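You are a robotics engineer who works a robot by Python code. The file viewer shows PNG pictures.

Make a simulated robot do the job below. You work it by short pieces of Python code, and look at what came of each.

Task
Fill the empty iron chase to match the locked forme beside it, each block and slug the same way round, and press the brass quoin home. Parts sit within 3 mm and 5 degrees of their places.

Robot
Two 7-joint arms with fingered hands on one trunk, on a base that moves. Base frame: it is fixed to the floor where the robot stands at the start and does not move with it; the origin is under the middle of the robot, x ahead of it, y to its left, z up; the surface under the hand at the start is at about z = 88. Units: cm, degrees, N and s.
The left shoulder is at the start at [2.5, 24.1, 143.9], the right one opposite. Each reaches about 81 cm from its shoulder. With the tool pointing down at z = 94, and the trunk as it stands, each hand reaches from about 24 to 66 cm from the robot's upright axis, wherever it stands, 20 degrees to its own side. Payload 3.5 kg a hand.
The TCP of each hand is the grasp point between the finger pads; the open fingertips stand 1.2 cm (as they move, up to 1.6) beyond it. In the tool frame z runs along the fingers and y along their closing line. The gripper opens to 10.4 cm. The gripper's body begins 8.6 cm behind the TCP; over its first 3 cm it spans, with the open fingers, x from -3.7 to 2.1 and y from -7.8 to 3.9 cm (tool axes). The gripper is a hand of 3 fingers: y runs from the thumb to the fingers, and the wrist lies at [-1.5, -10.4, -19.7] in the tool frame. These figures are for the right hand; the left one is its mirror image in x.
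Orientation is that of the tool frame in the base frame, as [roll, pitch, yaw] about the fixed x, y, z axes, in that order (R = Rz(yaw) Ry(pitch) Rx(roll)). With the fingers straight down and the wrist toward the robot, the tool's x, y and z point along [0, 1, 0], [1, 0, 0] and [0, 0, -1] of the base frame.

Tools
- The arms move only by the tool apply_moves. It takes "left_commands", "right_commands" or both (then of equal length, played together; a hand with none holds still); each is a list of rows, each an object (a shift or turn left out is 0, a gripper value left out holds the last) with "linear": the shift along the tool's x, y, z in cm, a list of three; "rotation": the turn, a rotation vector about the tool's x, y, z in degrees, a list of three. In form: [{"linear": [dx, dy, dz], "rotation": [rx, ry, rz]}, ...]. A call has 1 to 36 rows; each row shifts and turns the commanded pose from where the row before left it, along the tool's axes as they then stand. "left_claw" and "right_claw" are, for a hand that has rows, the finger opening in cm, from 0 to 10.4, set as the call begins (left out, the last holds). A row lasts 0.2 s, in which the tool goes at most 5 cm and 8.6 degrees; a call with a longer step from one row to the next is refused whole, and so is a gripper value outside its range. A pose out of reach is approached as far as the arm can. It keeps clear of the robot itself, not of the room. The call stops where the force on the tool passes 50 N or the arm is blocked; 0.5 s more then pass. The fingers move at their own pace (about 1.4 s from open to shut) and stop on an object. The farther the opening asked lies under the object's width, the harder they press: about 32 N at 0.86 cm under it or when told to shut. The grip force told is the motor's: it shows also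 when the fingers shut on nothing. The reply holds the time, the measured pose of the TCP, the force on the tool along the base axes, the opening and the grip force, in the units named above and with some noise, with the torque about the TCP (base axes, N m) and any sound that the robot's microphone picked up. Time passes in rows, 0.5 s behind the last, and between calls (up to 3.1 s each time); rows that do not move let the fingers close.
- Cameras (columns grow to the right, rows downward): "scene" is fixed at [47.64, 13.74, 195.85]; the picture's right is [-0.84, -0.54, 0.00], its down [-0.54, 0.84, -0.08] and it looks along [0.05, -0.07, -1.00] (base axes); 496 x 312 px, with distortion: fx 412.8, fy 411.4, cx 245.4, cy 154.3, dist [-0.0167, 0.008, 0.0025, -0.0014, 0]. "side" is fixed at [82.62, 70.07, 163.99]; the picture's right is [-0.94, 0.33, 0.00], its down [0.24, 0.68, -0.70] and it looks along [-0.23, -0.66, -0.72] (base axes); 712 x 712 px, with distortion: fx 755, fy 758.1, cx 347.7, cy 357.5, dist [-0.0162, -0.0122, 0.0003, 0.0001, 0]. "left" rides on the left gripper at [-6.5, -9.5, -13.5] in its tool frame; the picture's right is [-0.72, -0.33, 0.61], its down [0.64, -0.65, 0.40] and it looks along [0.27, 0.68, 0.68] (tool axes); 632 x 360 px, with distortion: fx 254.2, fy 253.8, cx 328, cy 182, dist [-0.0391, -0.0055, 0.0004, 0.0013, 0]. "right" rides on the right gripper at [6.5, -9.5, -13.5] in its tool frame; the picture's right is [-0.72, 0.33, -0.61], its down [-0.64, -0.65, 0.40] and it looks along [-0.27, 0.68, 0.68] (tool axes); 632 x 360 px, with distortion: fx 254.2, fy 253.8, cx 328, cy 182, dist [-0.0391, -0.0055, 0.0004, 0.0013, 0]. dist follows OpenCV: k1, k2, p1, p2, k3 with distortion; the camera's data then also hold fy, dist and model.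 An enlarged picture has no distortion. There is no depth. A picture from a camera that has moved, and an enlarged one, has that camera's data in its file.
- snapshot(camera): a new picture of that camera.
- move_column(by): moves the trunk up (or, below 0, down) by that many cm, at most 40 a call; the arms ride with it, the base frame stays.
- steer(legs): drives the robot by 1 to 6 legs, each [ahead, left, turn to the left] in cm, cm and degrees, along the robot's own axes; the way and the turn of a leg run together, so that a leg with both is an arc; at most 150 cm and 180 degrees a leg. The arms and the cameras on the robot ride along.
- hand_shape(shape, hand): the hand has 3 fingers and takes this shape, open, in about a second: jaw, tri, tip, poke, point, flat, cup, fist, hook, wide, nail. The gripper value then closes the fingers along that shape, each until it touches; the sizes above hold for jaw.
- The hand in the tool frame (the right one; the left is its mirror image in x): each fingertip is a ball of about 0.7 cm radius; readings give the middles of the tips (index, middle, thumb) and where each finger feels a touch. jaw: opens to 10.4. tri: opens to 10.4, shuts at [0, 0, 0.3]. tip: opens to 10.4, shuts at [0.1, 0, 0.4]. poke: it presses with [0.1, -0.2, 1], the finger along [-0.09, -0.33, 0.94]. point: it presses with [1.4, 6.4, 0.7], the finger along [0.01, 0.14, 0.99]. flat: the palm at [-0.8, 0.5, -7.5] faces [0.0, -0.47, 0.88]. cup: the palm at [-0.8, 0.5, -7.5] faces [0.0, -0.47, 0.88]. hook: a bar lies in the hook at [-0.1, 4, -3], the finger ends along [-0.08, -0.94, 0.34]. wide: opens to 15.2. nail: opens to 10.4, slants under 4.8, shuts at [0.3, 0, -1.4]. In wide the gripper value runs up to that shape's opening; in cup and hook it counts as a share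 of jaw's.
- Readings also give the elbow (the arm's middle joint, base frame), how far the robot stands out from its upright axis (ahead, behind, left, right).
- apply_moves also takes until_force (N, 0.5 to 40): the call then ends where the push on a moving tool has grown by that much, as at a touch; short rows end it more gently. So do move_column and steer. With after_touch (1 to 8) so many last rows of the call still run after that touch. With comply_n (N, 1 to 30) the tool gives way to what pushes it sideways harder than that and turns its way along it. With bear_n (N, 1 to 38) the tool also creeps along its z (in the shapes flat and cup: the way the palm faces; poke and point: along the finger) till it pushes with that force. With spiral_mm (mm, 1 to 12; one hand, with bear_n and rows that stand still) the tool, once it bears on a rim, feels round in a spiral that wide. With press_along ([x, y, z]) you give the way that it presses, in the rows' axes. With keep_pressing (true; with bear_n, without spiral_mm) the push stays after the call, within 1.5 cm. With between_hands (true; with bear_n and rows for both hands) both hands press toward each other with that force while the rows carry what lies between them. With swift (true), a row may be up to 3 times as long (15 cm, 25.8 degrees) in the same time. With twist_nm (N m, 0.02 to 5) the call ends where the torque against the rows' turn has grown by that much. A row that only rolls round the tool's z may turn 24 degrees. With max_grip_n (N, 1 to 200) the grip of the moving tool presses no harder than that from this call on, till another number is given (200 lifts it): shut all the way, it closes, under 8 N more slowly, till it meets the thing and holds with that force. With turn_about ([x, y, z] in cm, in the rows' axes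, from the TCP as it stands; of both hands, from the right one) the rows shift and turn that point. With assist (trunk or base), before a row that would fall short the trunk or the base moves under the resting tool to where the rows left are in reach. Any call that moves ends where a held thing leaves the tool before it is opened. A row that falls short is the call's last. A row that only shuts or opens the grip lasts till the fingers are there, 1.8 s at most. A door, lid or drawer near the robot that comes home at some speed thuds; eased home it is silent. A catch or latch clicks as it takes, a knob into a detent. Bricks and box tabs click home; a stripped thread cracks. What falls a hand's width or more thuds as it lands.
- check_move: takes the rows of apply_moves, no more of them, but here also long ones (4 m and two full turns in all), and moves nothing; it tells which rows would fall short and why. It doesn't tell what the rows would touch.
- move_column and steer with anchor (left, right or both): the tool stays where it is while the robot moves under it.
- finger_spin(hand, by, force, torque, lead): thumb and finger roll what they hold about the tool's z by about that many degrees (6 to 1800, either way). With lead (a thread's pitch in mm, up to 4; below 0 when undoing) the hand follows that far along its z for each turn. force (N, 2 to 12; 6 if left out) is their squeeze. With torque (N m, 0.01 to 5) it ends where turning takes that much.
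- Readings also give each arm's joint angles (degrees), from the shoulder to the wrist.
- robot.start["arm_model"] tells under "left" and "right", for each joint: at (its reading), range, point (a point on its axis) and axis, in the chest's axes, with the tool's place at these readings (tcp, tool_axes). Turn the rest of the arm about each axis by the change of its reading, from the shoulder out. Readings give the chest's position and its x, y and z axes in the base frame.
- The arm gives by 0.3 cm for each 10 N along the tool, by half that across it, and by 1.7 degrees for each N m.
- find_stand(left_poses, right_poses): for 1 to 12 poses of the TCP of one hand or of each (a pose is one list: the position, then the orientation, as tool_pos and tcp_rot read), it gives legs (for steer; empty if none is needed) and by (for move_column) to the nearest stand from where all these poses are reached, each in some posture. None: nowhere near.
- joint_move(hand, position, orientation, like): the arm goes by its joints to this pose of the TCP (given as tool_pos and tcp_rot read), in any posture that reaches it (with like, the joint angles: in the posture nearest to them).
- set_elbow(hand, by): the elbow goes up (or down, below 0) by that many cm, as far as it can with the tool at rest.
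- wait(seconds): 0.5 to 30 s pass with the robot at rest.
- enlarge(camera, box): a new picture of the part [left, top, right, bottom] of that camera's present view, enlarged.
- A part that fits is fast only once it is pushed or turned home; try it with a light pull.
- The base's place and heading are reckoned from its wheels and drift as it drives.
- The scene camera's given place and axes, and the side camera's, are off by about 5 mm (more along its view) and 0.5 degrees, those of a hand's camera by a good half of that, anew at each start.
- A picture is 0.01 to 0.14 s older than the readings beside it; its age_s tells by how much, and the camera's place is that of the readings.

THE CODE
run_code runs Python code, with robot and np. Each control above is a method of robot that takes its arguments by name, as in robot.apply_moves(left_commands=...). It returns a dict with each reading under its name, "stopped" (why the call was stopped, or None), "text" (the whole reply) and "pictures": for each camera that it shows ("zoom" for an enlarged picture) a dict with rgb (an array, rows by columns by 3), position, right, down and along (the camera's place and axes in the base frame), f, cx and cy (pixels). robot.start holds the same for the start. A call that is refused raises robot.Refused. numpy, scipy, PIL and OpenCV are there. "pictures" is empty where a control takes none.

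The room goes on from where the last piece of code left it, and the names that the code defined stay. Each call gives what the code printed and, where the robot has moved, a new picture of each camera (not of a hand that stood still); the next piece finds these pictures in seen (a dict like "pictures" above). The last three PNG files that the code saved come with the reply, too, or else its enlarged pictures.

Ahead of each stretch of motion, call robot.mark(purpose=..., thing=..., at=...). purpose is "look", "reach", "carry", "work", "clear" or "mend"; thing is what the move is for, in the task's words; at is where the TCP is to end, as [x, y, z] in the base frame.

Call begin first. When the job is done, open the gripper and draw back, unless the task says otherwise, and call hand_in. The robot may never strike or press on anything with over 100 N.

Request:
begin()

```text
The code runs in /workdir/runs/start0.
time: 0.0
left_tool_pos: [37.35, 16.98, 118.56]
left_tcp_rot: [180.0, 0.0, 89.9]
left_contact_force: [-0.2, -0.2, -1.6]
left_wrist_torque: [-0.01, 0.01, 0.01]
left_opening: 10.41
left_grasp_force: 0.0
left_shape: jaw
left_fingertips: [[-0.61, 5.83, 0.22], [1.04, 5.84, 0.39], [-0.01, -5.9, 0.2]]
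left_joint angles: [20.7, 19.5, -24.9, 139.5, 10.5, -115.2, 34.4]
left_elbow: [14.69, 32.88, 117.65]
right_tool_pos: [52.02, -17.07, 116.78]
right_tcp_rot: [-179.9, -0.1, 90.0]
right_contact_force: [-0.3, -0.6, 0.5]
right_wrist_torque: [0.03, -0.02, 0.0]
right_opening: 10.35
right_grasp_force: 0.1
right_shape: jaw
right_fingertips: [[0.63, 5.82, 0.38], [-1.1, 5.83, 0.45], [-0.02, -5.93, 0.2]]
right_joint angles: [37.2, 17.8, -27.6, 104.5, 15.5, -95.2, 30.4]
right_elbow: [21.8, -31.95, 121.96]
trunk travel left (down, up): [-53.3, 22.1]
robot x, y, heading: [-0.01, -0.09, -0.0]
stands out: [59.6, 24.0, 39.7, 38.8]
chest position: [0.52, -0.12, 143.93]
chest axes: [[0.9999, 0.0, -0.015], [0.0, 1.0, 0.0], [0.015, 0.0, 0.9999]]
at 0 s; pictures: scene, right, left, side
```

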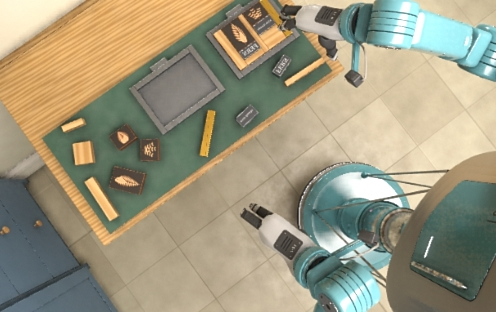

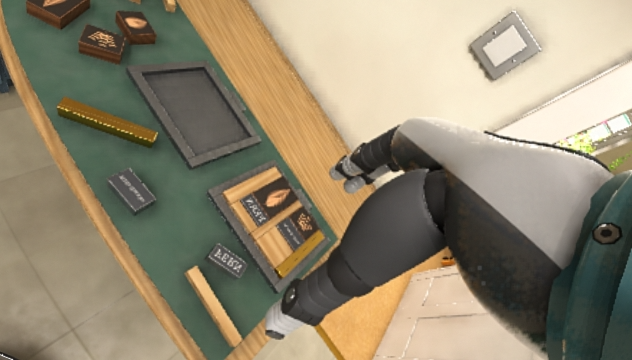

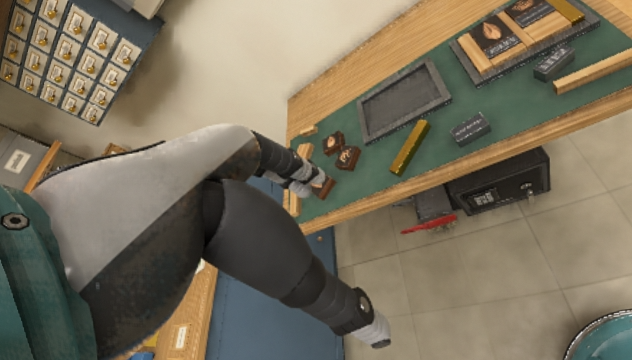

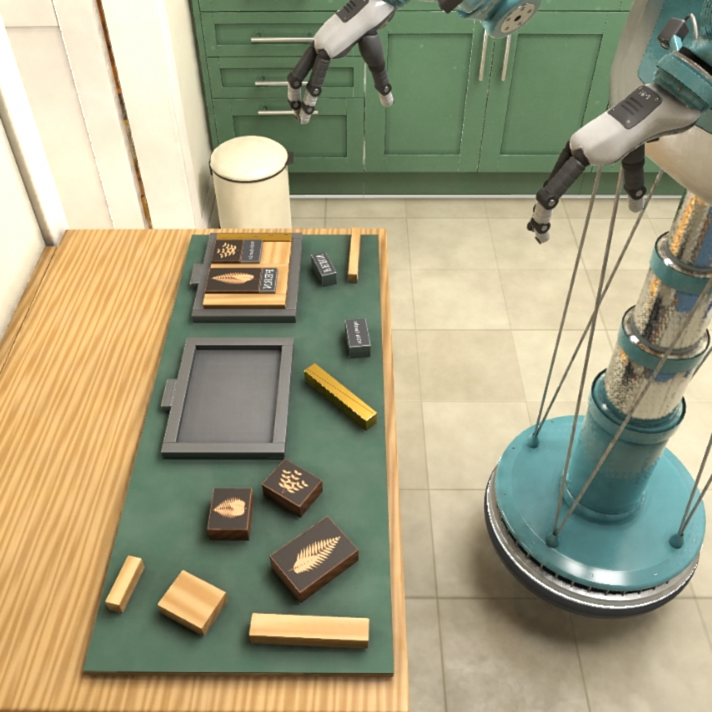

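```python
from PIL import Image
import cv2, os
print(os.getcwd())
print({k:(v if k not in ('pictures',) else None) for k,v in robot.start.items() if k!='text'})
def save(p,name):
    Image.fromarray(np.asarray(p['rgb']).astype(np.uint8)).save(name)
Z={}
def zoom(cam,box,name):
    r=robot.enlarge(camera=cam,box=box)
    p=r['pictures']['zoom']; Z[name]=p; save(p,name+'.png')
    print(name,{k:(v if k!='rgb' else v.shape) for k,v in p.items()})
    return p
zoom('side',[180,215,310,335],'a1')
zoom('scene',[200,0,310,85],'a2')
zoom('side',[80,440,400,690],'a3')
```

```text
/workdir/runs/start0
{'stopped': None, 'time': 0.0, 'left_tool_pos': [37.35, 16.98, 118.56], 'left_tcp_rot': [180.0, 0.0, 89.9], 'left_contact_force': [-0.2, -0.2, -1.6], 'left_wrist_torque': [-0.01, 0.01, 0.01], 'left_opening': 10.41, 'left_grasp_force': 0.0, 'left_shape': 'jaw', 'left_fingertips': [[-0.61, 5.83, 0.22], [1.04, 5.84, 0.39], [-0.01, -5.9, 0.2]], 'left_joint angles': [20.7, 19.5, -24.9, 139.5, 10.5, -115.2, 34.4], 'left_elbow': [14.69, 32.88, 117.65], 'right_tool_pos': [52.02, -17.07, 116.78], 'right_tcp_rot': [-179.9, -0.1, 90.0], 'right_contact_force': [-0.3, -0.6, 0.5], 'right_wrist_torque': [0.03, -0.02, 0.0], 'right_opening': 10.35, 'right_grasp_force': 0.1, 'right_shape': 'jaw', 'right_fingertips': [[0.63, 5.82, 0.38], [-1.1, 5.83, 0.45], [-0.02, -5.93, 0.2]], 'right_joint angles': [37.2, 17.8, -27.6, 104.5, 15.5, -95.2, 30.4], 'right_elbow': [21.8, -31.95, 121.96], 'trunk travel left (down, up)': [-53.3, 22.1], 'robot x, y, heading': [-0.01, -0.09, -0.0], 'stands out': [59.6, 24.0, 39.7, 38.8], 'chest position': [0.52, -0.12, 143.93], 'chest axes': [[0.9999, 0.0, -0.015], [0.0, 1.0, 0.0], [0.015, 0.0, 0.9999]], 'pictures': None, 'arm_model': {'left': {'at': [20.7, 19.48, -24.87, 139.54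, 10.5, -115.16, 34.37], 'range': [[-66.0, 170.0], [-23.0, 147.0], [-147.0, 147.0], [2.0, 144.0], [-164.0, 164.0], [-115.0, 115.0], [-172.0, 172.0]], 'point': [[2.0, 17.35, 0.0], [2.0, 24.05, 0.0], [5.02, 27.07, -7.98], [14.63, 32.97, -26.05], [20.15, 28.17, -20.21], [26.38, 18.5, -5.18], [29.76, 18.5, -9.52]], 'axis': [[0.0, -1.0, 0.0], [0.9354, 0.0, 0.3535], [-0.3333, -0.3334, 0.8819], [-0.2865, -0.8553, -0.4317], [-0.3292, 0.511, -0.794], [-0.4456, -0.8255, -0.3465], [-0.6136, -0.0002, 0.7896]], 'slides': [False, False, False, False, False, False, False], 'tcp': [37.12, 16.99, -24.74], 'tool_axes': [[-0.0001, 1.0, 0.0001], [0.9999, 0.0001, 0.0148], [0.0148, 0.0001, -0.9999]]}, 'right': {'at': [37.18, 17.83, -27.62, 104.48, 15.47, -95.19, 30.38], 'range': [[-66.0, 170.0], [-23.0, 147.0], [-147.0, 147.0], [2.0, 144.0], [-164.0, 164.0], [-115.0, 115.0], [-172.0, 172.0]], 'point': [[2.0, -17.35, 0.0], [2.0, -24.05, 0.0], [7.2, -26.82, -6.86], [21.62, -32.02, -21.66], [29.34, -28.06, -18.14], [41.13, -18.52, -6.8], [44.51, -18.52, -11.15]], 'axis': [[0.0, -1.0, 0.0], [-0.7968, 0.0, -0.6043], [0.5753, -0.3061, -0.7585], [0.2055, -0.8435, 0.4963], [0.6227, 0.5039, 0.5986], [0.3994, -0.8626, 0.3106], [0.6138, -0.0001, -0.7894]], 'slides': [False, False, False, False, False, False, False], 'tcp': [51.87, -17.02, -26.37], 'tool_axes': [[-0.0001, 1.0, -0.0002], [0.9999, 0.0001, 0.0151], [0.0151, -0.0002, -0.9999]]}}}
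a1 {'position': array([ 82.62,  70.07, 163.99]), 'right': array([-0.943 ,  0.3327,  0.    ]), 'down': array([ 0.2382,  0.6752, -0.6981]), 'along': array([-0.2323, -0.6584, -0.716 ]), 'f': 4126.3, 'cx': 917.9, 'cy': 805.6, 'age_s': 0.076, 'rgb': (712, 712, 3)}
a2 {'position': array([ 47.64,  13.74, 195.85]), 'right': array([-0.8385, -0.5449,  0.    ]), 'down': array([-0.543 ,  0.8356, -0.083 ]), 'along': array([ 0.0452, -0.0696, -0.9965]), 'f': 1493.5, 'cx': 212.6, 'cy': 563.5, 'age_s': 0.091, 'rgb': (312, 496, 3)}
a3 {'position': array([ 82.62,  70.07, 163.99]), 'right': array([-0.943 ,  0.3327,  0.    ]), 'down': array([ 0.2382,  0.6752, -0.6981]), 'along': array([-0.2323, -0.6584, -0.716 ]), 'f': 1670.0, 'cx': 595.8, 'cy': -103.5, 'age_s': 0.076, 'rgb': (712, 712, 3)}
at 0 s; pictures: a1.png, a2.png, a3.png
```

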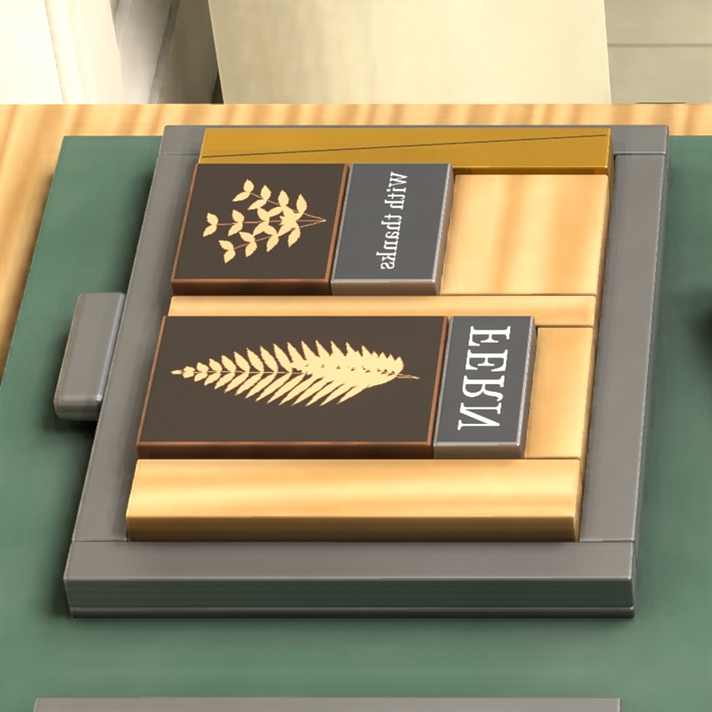

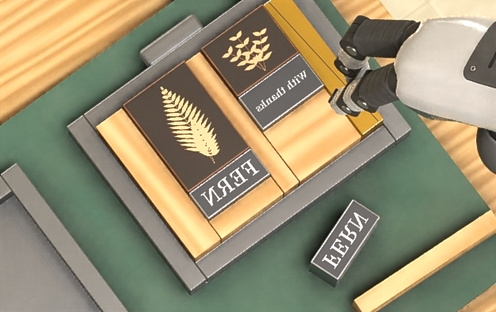

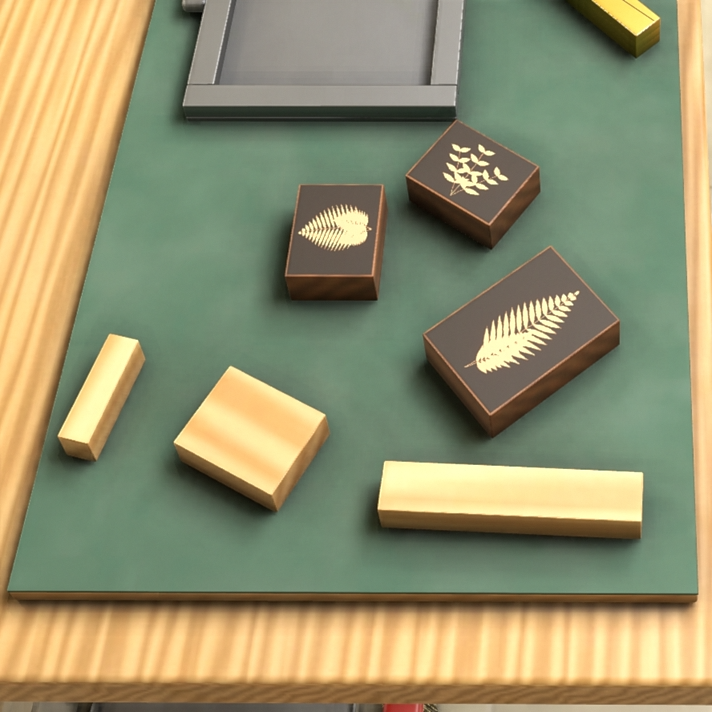

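```python
zoom('side',[150,325,310,470],'b1')
zoom('side',[290,220,400,330],'b2')
zoom('side',[285,310,405,430],'b3')
```

```text
b1 {'position': array([ 82.62,  70.07, 163.99]), 'right': array([-0.943 ,  0.3327,  0.    ]), 'down': array([ 0.2382,  0.6752, -0.6981]), 'along': array([-0.2323, -0.6584, -0.716 ]), 'f': 3352.3, 'cx': 879.2, 'cy': 178.7, 'age_s': 0.076, 'rgb': (712, 712, 3)}
b2 {'position': array([ 82.62,  70.07, 163.99]), 'right': array([-0.943 ,  0.3327,  0.    ]), 'down': array([ 0.2382,  0.6752, -0.6981]), 'along': array([-0.2323, -0.6584, -0.716 ]), 'f': 4884.5, 'cx': 373.5, 'cy': 887.9, 'age_s': 0.076, 'rgb': (712, 712, 3)}
b3 {'position': array([ 82.62,  70.07, 163.99]), 'right': array([-0.943 ,  0.3327,  0.    ]), 'down': array([ 0.2382,  0.6752, -0.6981]), 'along': array([-0.2323, -0.6584, -0.716 ]), 'f': 4476.6, 'cx': 372.0, 'cy': 282.1, 'age_s': 0.076, 'rgb': (712, 712, 3)}
at 0 s; pictures: b1.png, b2.png, b3.png
```

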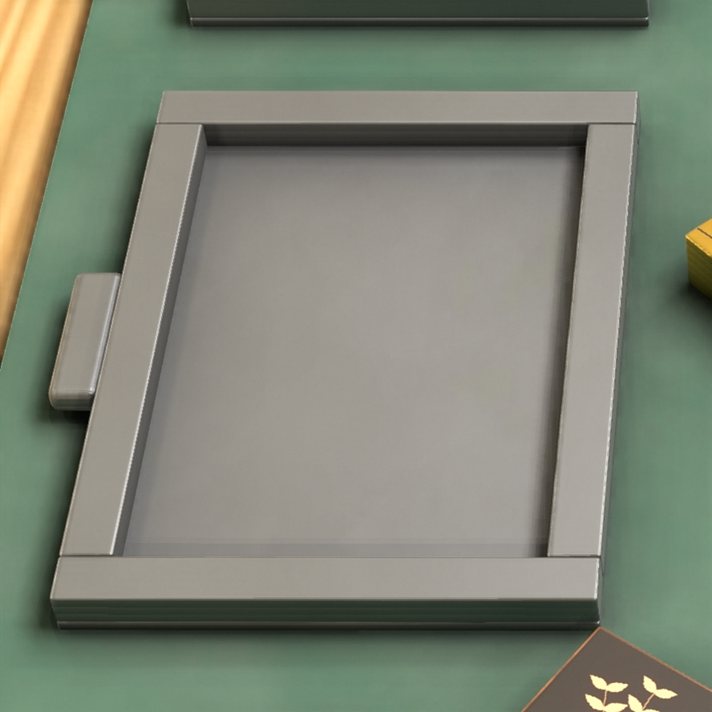

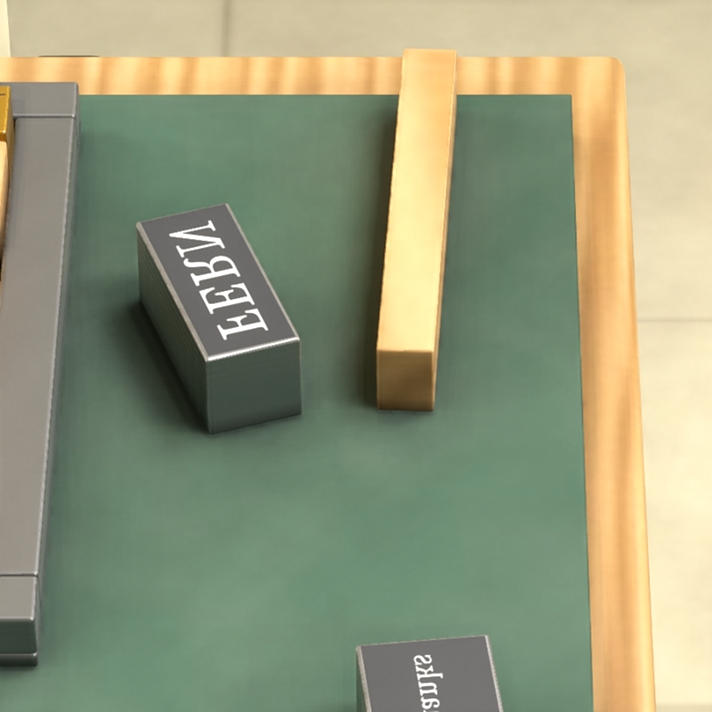

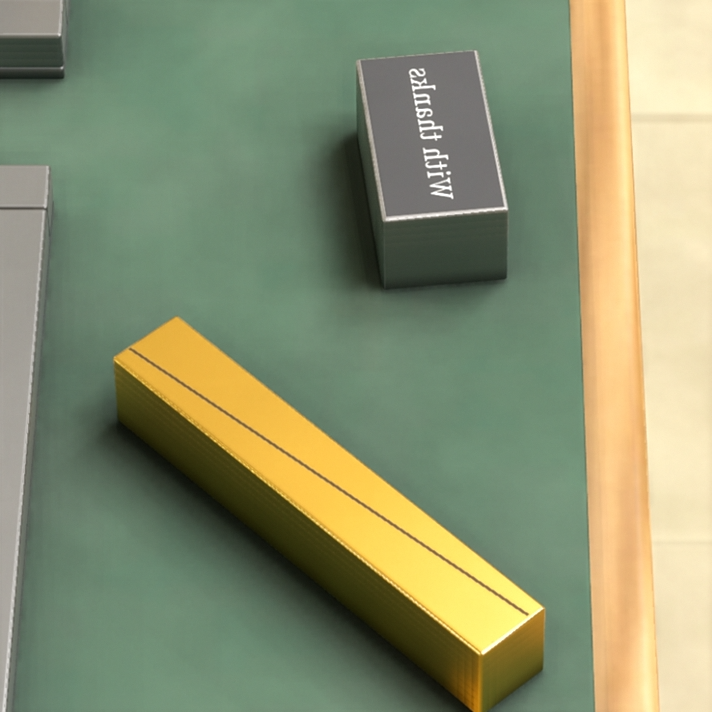

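```python
zoom('scene',[50,110,190,230],'c1')
zoom('scene',[120,40,240,140],'c2')
zoom('scene',[190,40,340,165],'c3')
```

```text
c1 {'position': array([ 47.64,  13.74, 195.85]), 'right': array([-0.8385, -0.5449,  0.    ]), 'down': array([-0.543 ,  0.8356, -0.083 ]), 'along': array([ 0.0452, -0.0696, -0.9965]), 'f': 1066.1, 'cx': 572.2, 'cy': 115.6, 'age_s': 0.091, 'rgb': (312, 496, 3)}
c2 {'position': array([ 47.64,  13.74, 195.85]), 'right': array([-0.8385, -0.5449,  0.    ]), 'down': array([-0.543 ,  0.8356, -0.083 ]), 'along': array([ 0.0452, -0.0696, -0.9965]), 'f': 1274.9, 'cx': 450.3, 'cy': 355.8, 'age_s': 0.091, 'rgb': (312, 496, 3)}
c3 {'position': array([ 47.64,  13.74, 195.85]), 'right': array([-0.8385, -0.5449,  0.    ]), 'down': array([-0.543 ,  0.8356, -0.083 ]), 'along': array([ 0.0452, -0.0696, -0.9965]), 'f': 1020.3, 'cx': 199.0, 'cy': 284.9, 'age_s': 0.091, 'rgb': (312, 496, 3)}
at 0 s; pictures: c1.png, c2.png, c3.png
```

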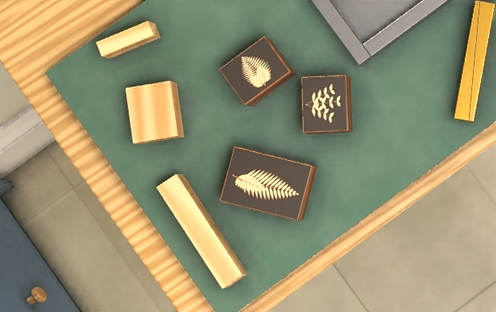

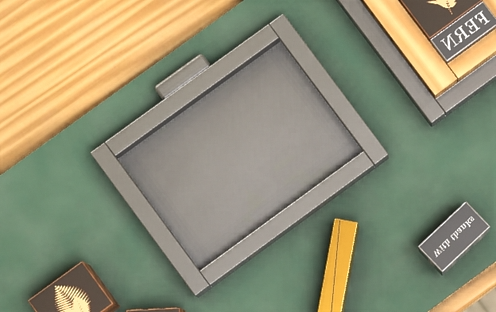

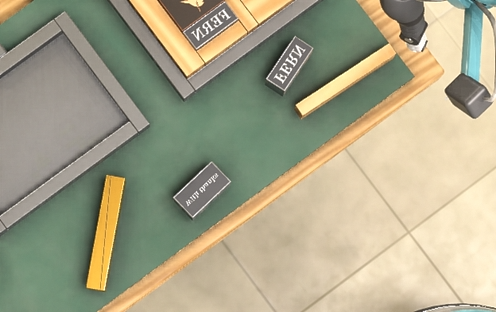

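```python
def cam_of(p):
    return dict(pos=np.array(p['position'],float),R=np.array([p['right'],p['down'],p['along']],float),f=float(p['f']),cx=float(p['cx']),cy=float(p['cy']))
def mosaic(cam,box,tile,F):
    # undistorted pinhole mosaic with focal F
    l,t,r,b=box; tw,th=tile
    tiles=[]
    xs=np.linspace(l,r-tw,int(np.ceil((r-l-tw)/(tw*0.9)))+1) if r-l>tw else [l]
    ys=np.linspace(t,b-th,int(np.ceil((b-t-th)/(th*0.9)))+1) if b-t>th else [t]
    for y in ys:
        for x in xs:
            p=robot.enlarge(camera=cam,box=[int(x),int(y),int(x)+tw,int(y)+th])['pictures']['zoom']
            tiles.append(p)
    ext=[]
    for p in tiles:
        h,w=p['rgb'].shape[:2]
        ext.append([(-p['cx'])/p['f'],(-p['cy'])/p['f'],(w-1-p['cx'])/p['f'],(h-1-p['cy'])/p['f']])
    ext=np.array(ext); x0,y0=ext[:,0].min(),ext[:,1].min(); x1,y1=ext[:,2].max(),ext[:,3].max()
    W,H=int((x1-x0)*F)+1,int((y1-y0)*F)+1
    cx,cy=-x0*F,-y0*F
    acc=np.zeros((H,W,3),np.float32); wt=np.zeros((H,W),np.float32)
    for p in tiles:
        h,w=p['rgb'].shape[:2]; s=F/p['f']
        M=np.array([[s,0,cx-s*p['cx']],[0,s,cy-s*p['cy']]])
        ww=np.minimum.outer(np.minimum(np.arange(h),h-1-np.arange(h)),np.minimum(np.arange(w),w-1-np.arange(w))).astype(np.float32)+0.01
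        ww=np.minimum(ww,20)
        a=cv2.warpAffine(p['rgb'].astype(np.float32),M,(W,H),flags=cv2.INTER_CUBIC,borderMode=cv2.BORDER_REPLICATE); k=cv2.warpAffine(ww,M,(W,H))
        acc+=a*k[...,None]; wt+=k
    img=np.clip(acc/np.maximum(wt,1e-6)[...,None],0,255).astype(np.uint8)
    c=cam_of(tiles[0]); c.update(f=F,cx=cx,cy=cy,img=img)
    print(cam,len(tiles),img.shape)
    return c
import time
t0=time.time()
MS=mosaic('side',[70,215,410,690],(120,120),4500.)
MT=mosaic('scene',[35,0,345,245],(84,53),2450.)
print(time.time()-t0)
Image.fromarray(MS['img']).save('ms.png'); Image.fromarray(MT['img']).save('mt.png')
```

```text
side 20 (2837, 2038, 3)
scene 24 (1467, 1857, 3)
75.32311630249023
at 0 s; pictures: mt.png
```

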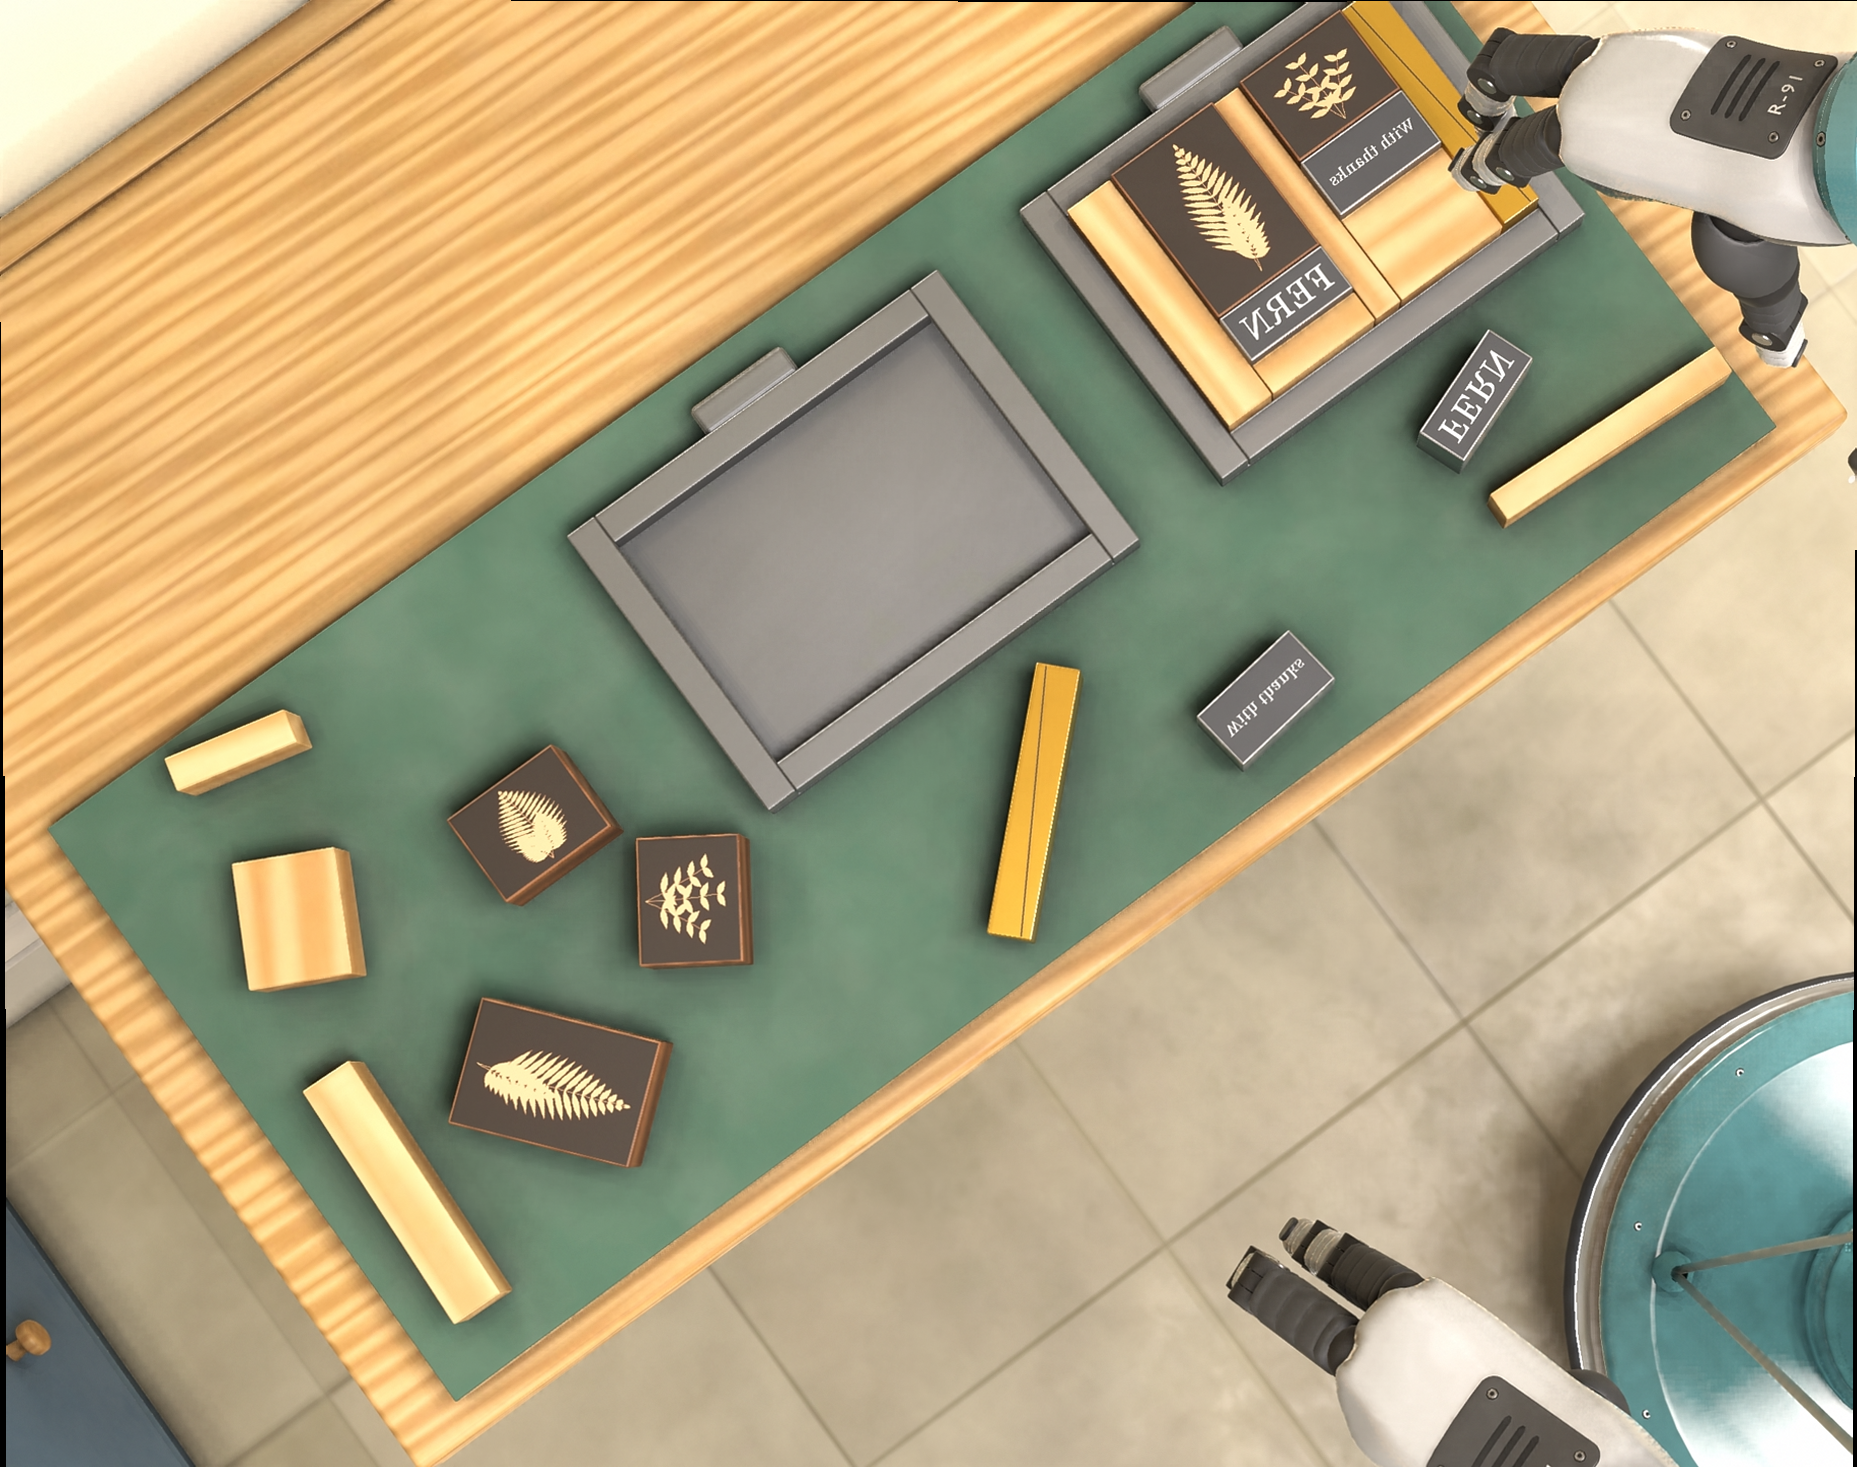

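View /workdir/runs/start0/ms.png

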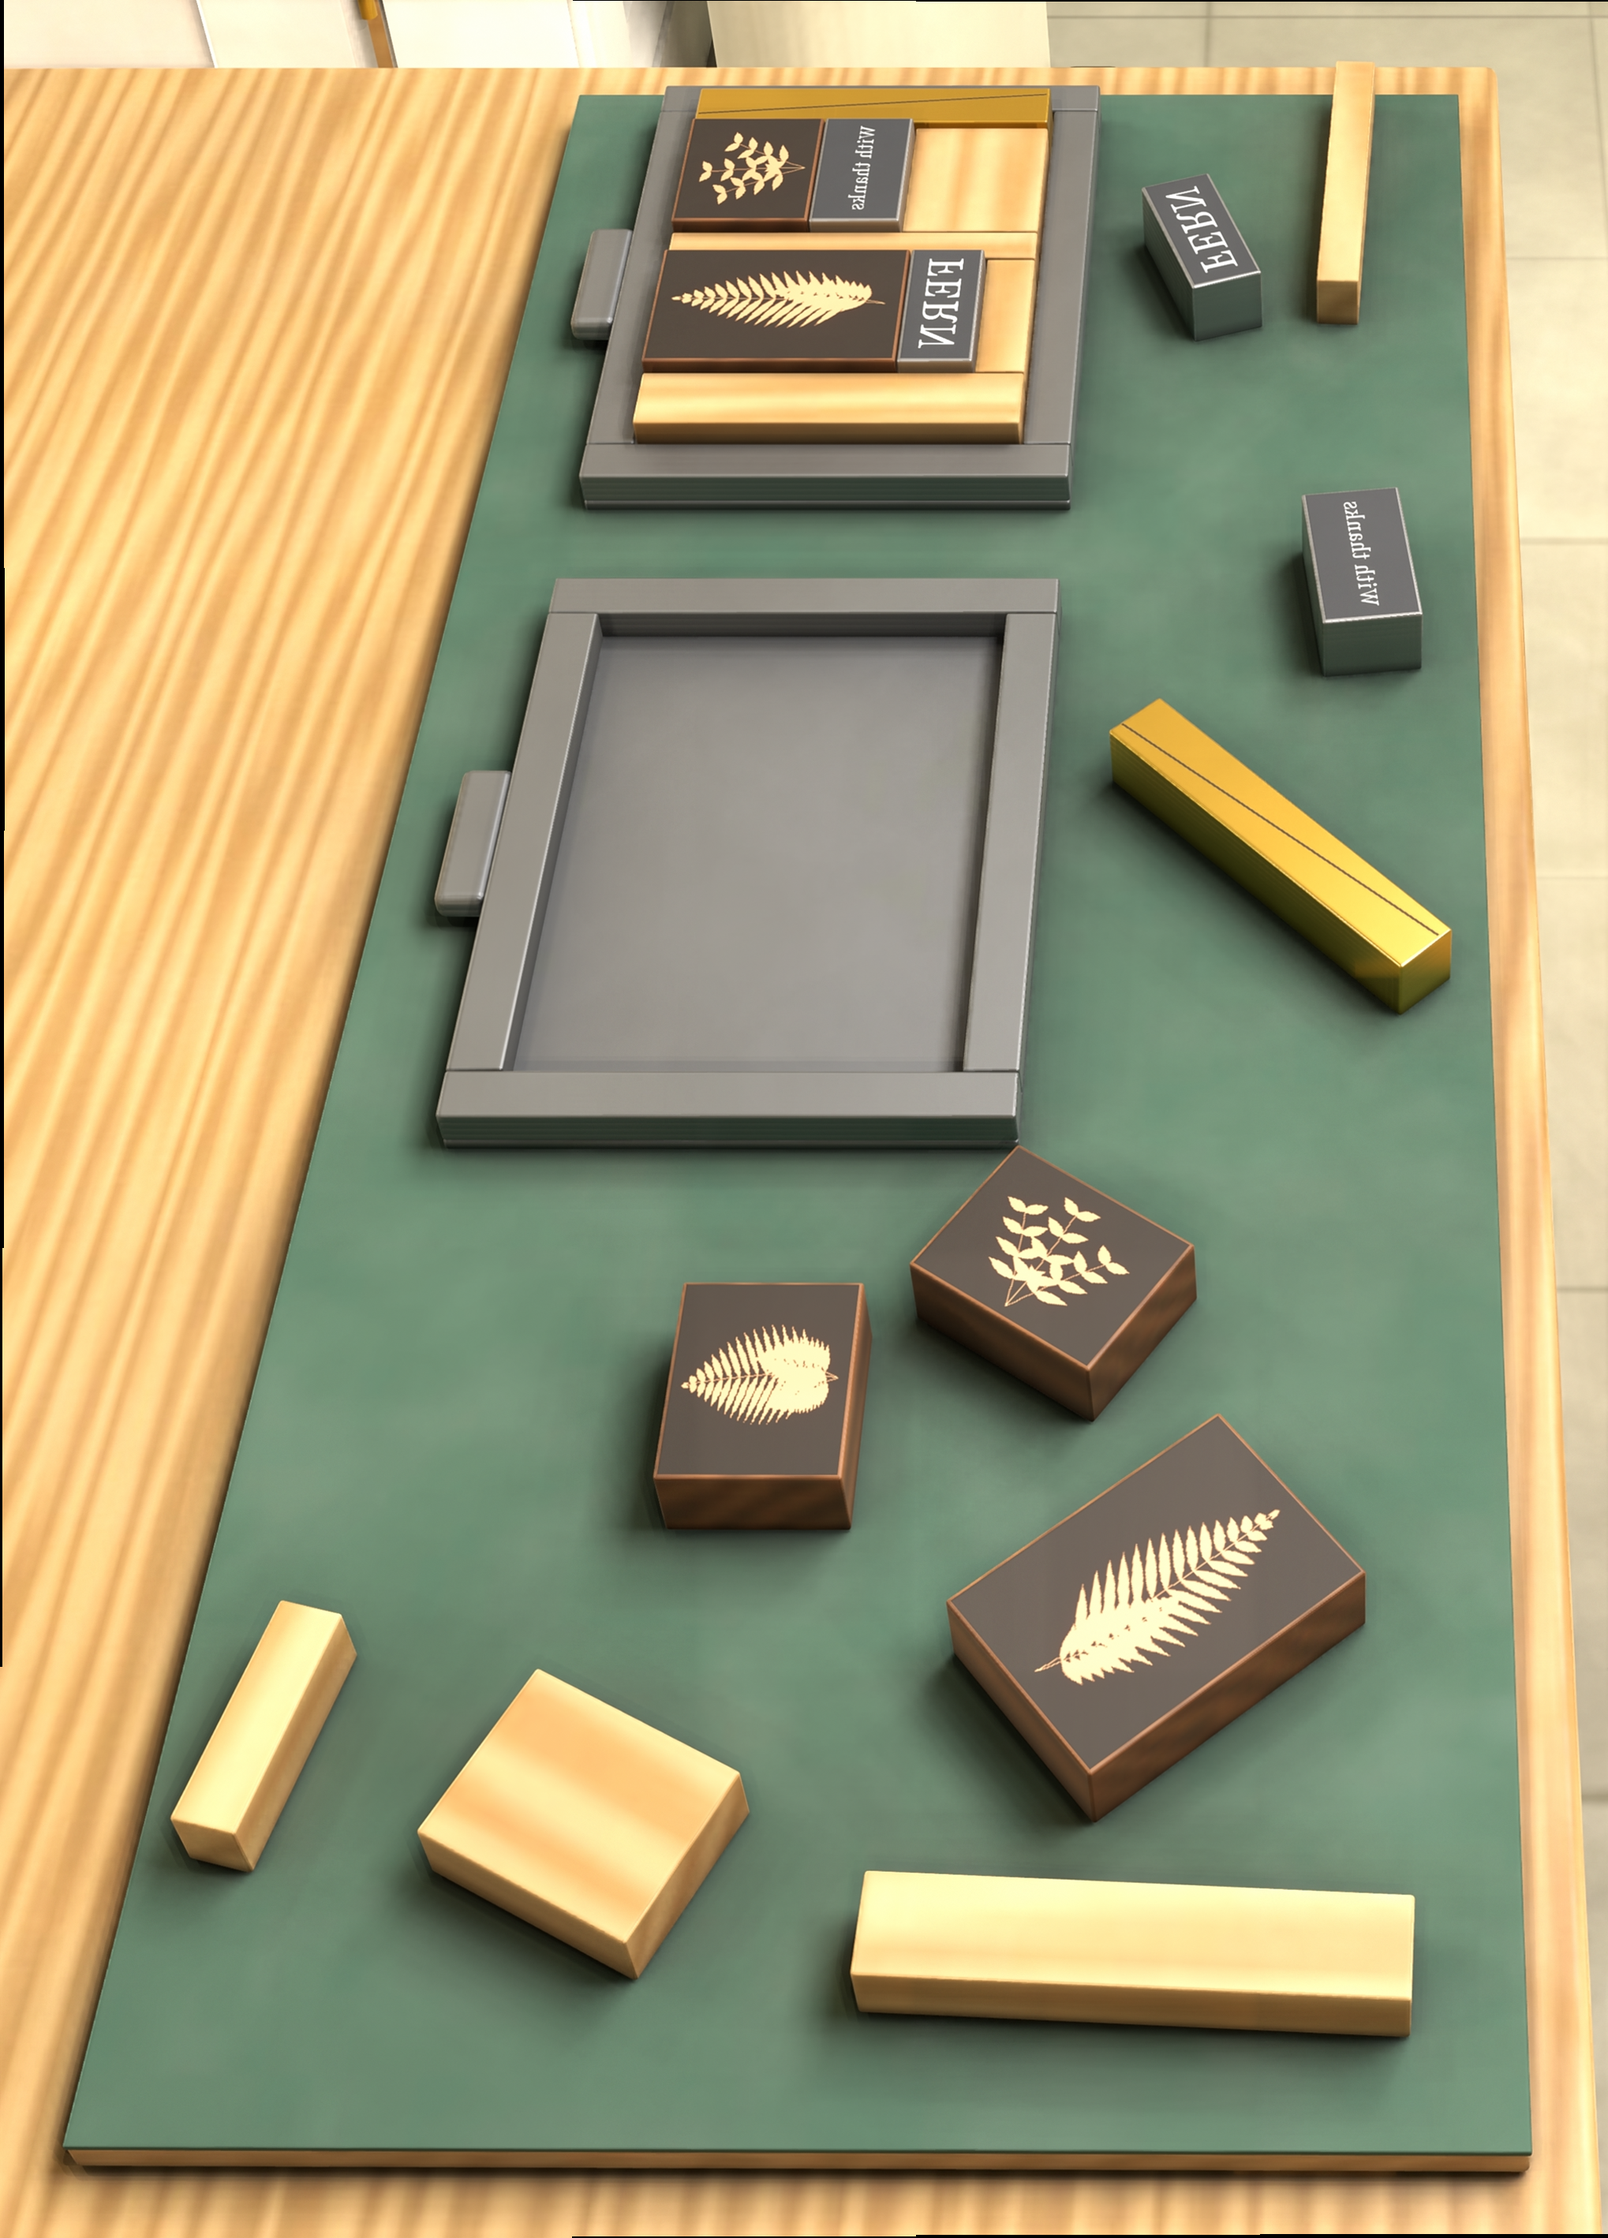

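```python
t0=time.time()
MR=mosaic('right',[20,0,340,360],(160,92),1000.)
ML=mosaic('left',[280,0,632,230],(160,92),1000.)
print(time.time()-t0)
Image.fromarray(MR['img']).save('mr.png'); Image.fromarray(ML['img']).save('ml.png')
for M in (MR,ML,MS,MT): print({k:v for k,v in M.items() if k!='img'})
```

```text
right 15 (1675, 1518, 3)
left 9 (1042, 1601, 3)
41.57095003128052
{'pos': array([ 42.45, -10.41, 130.23]), 'R': array([[ 0.3272, -0.7186,  0.6137],
       [-0.653 , -0.6413, -0.4028],
       [ 0.683 , -0.2689, -0.6791]]), 'f': 1000.0, 'cx': np.float64(1452.1036042209125), 'cy': np.float64(852.4050979854735)}
{'pos': array([ 27.83,  10.53, 131.97]), 'R': array([[-0.3269, -0.7187, -0.6138],
       [-0.6531,  0.6411, -0.4029],
       [ 0.6831,  0.2692, -0.679 ]]), 'f': 1000.0, 'cx': np.float64(209.93227990970655), 'cy': np.float64(830.1639344262295)}
{'pos': array([ 82.62,  70.07, 163.99]), 'R': array([[-0.943 ,  0.3327,  0.    ],
       [ 0.2382,  0.6752, -0.6981],
       [-0.2323, -0.6584, -0.716 ]]), 'f': 4500.0, 'cx': np.float64(1665.9245530366384), 'cy': np.float64(850.8131542297498)}
{'pos': array([ 47.64,  13.74, 195.85]), 'R': array([[-0.8385, -0.5449,  0.    ],
       [-0.543 ,  0.8356, -0.083 ],
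       [ 0.0452, -0.0696, -0.9965]]), 'f': 2450.0, 'cx': np.float64(1258.564464615902), 'cy': np.float64(926.8322407127249)}
at 0 s; pictures: mr.png, ml.png
```

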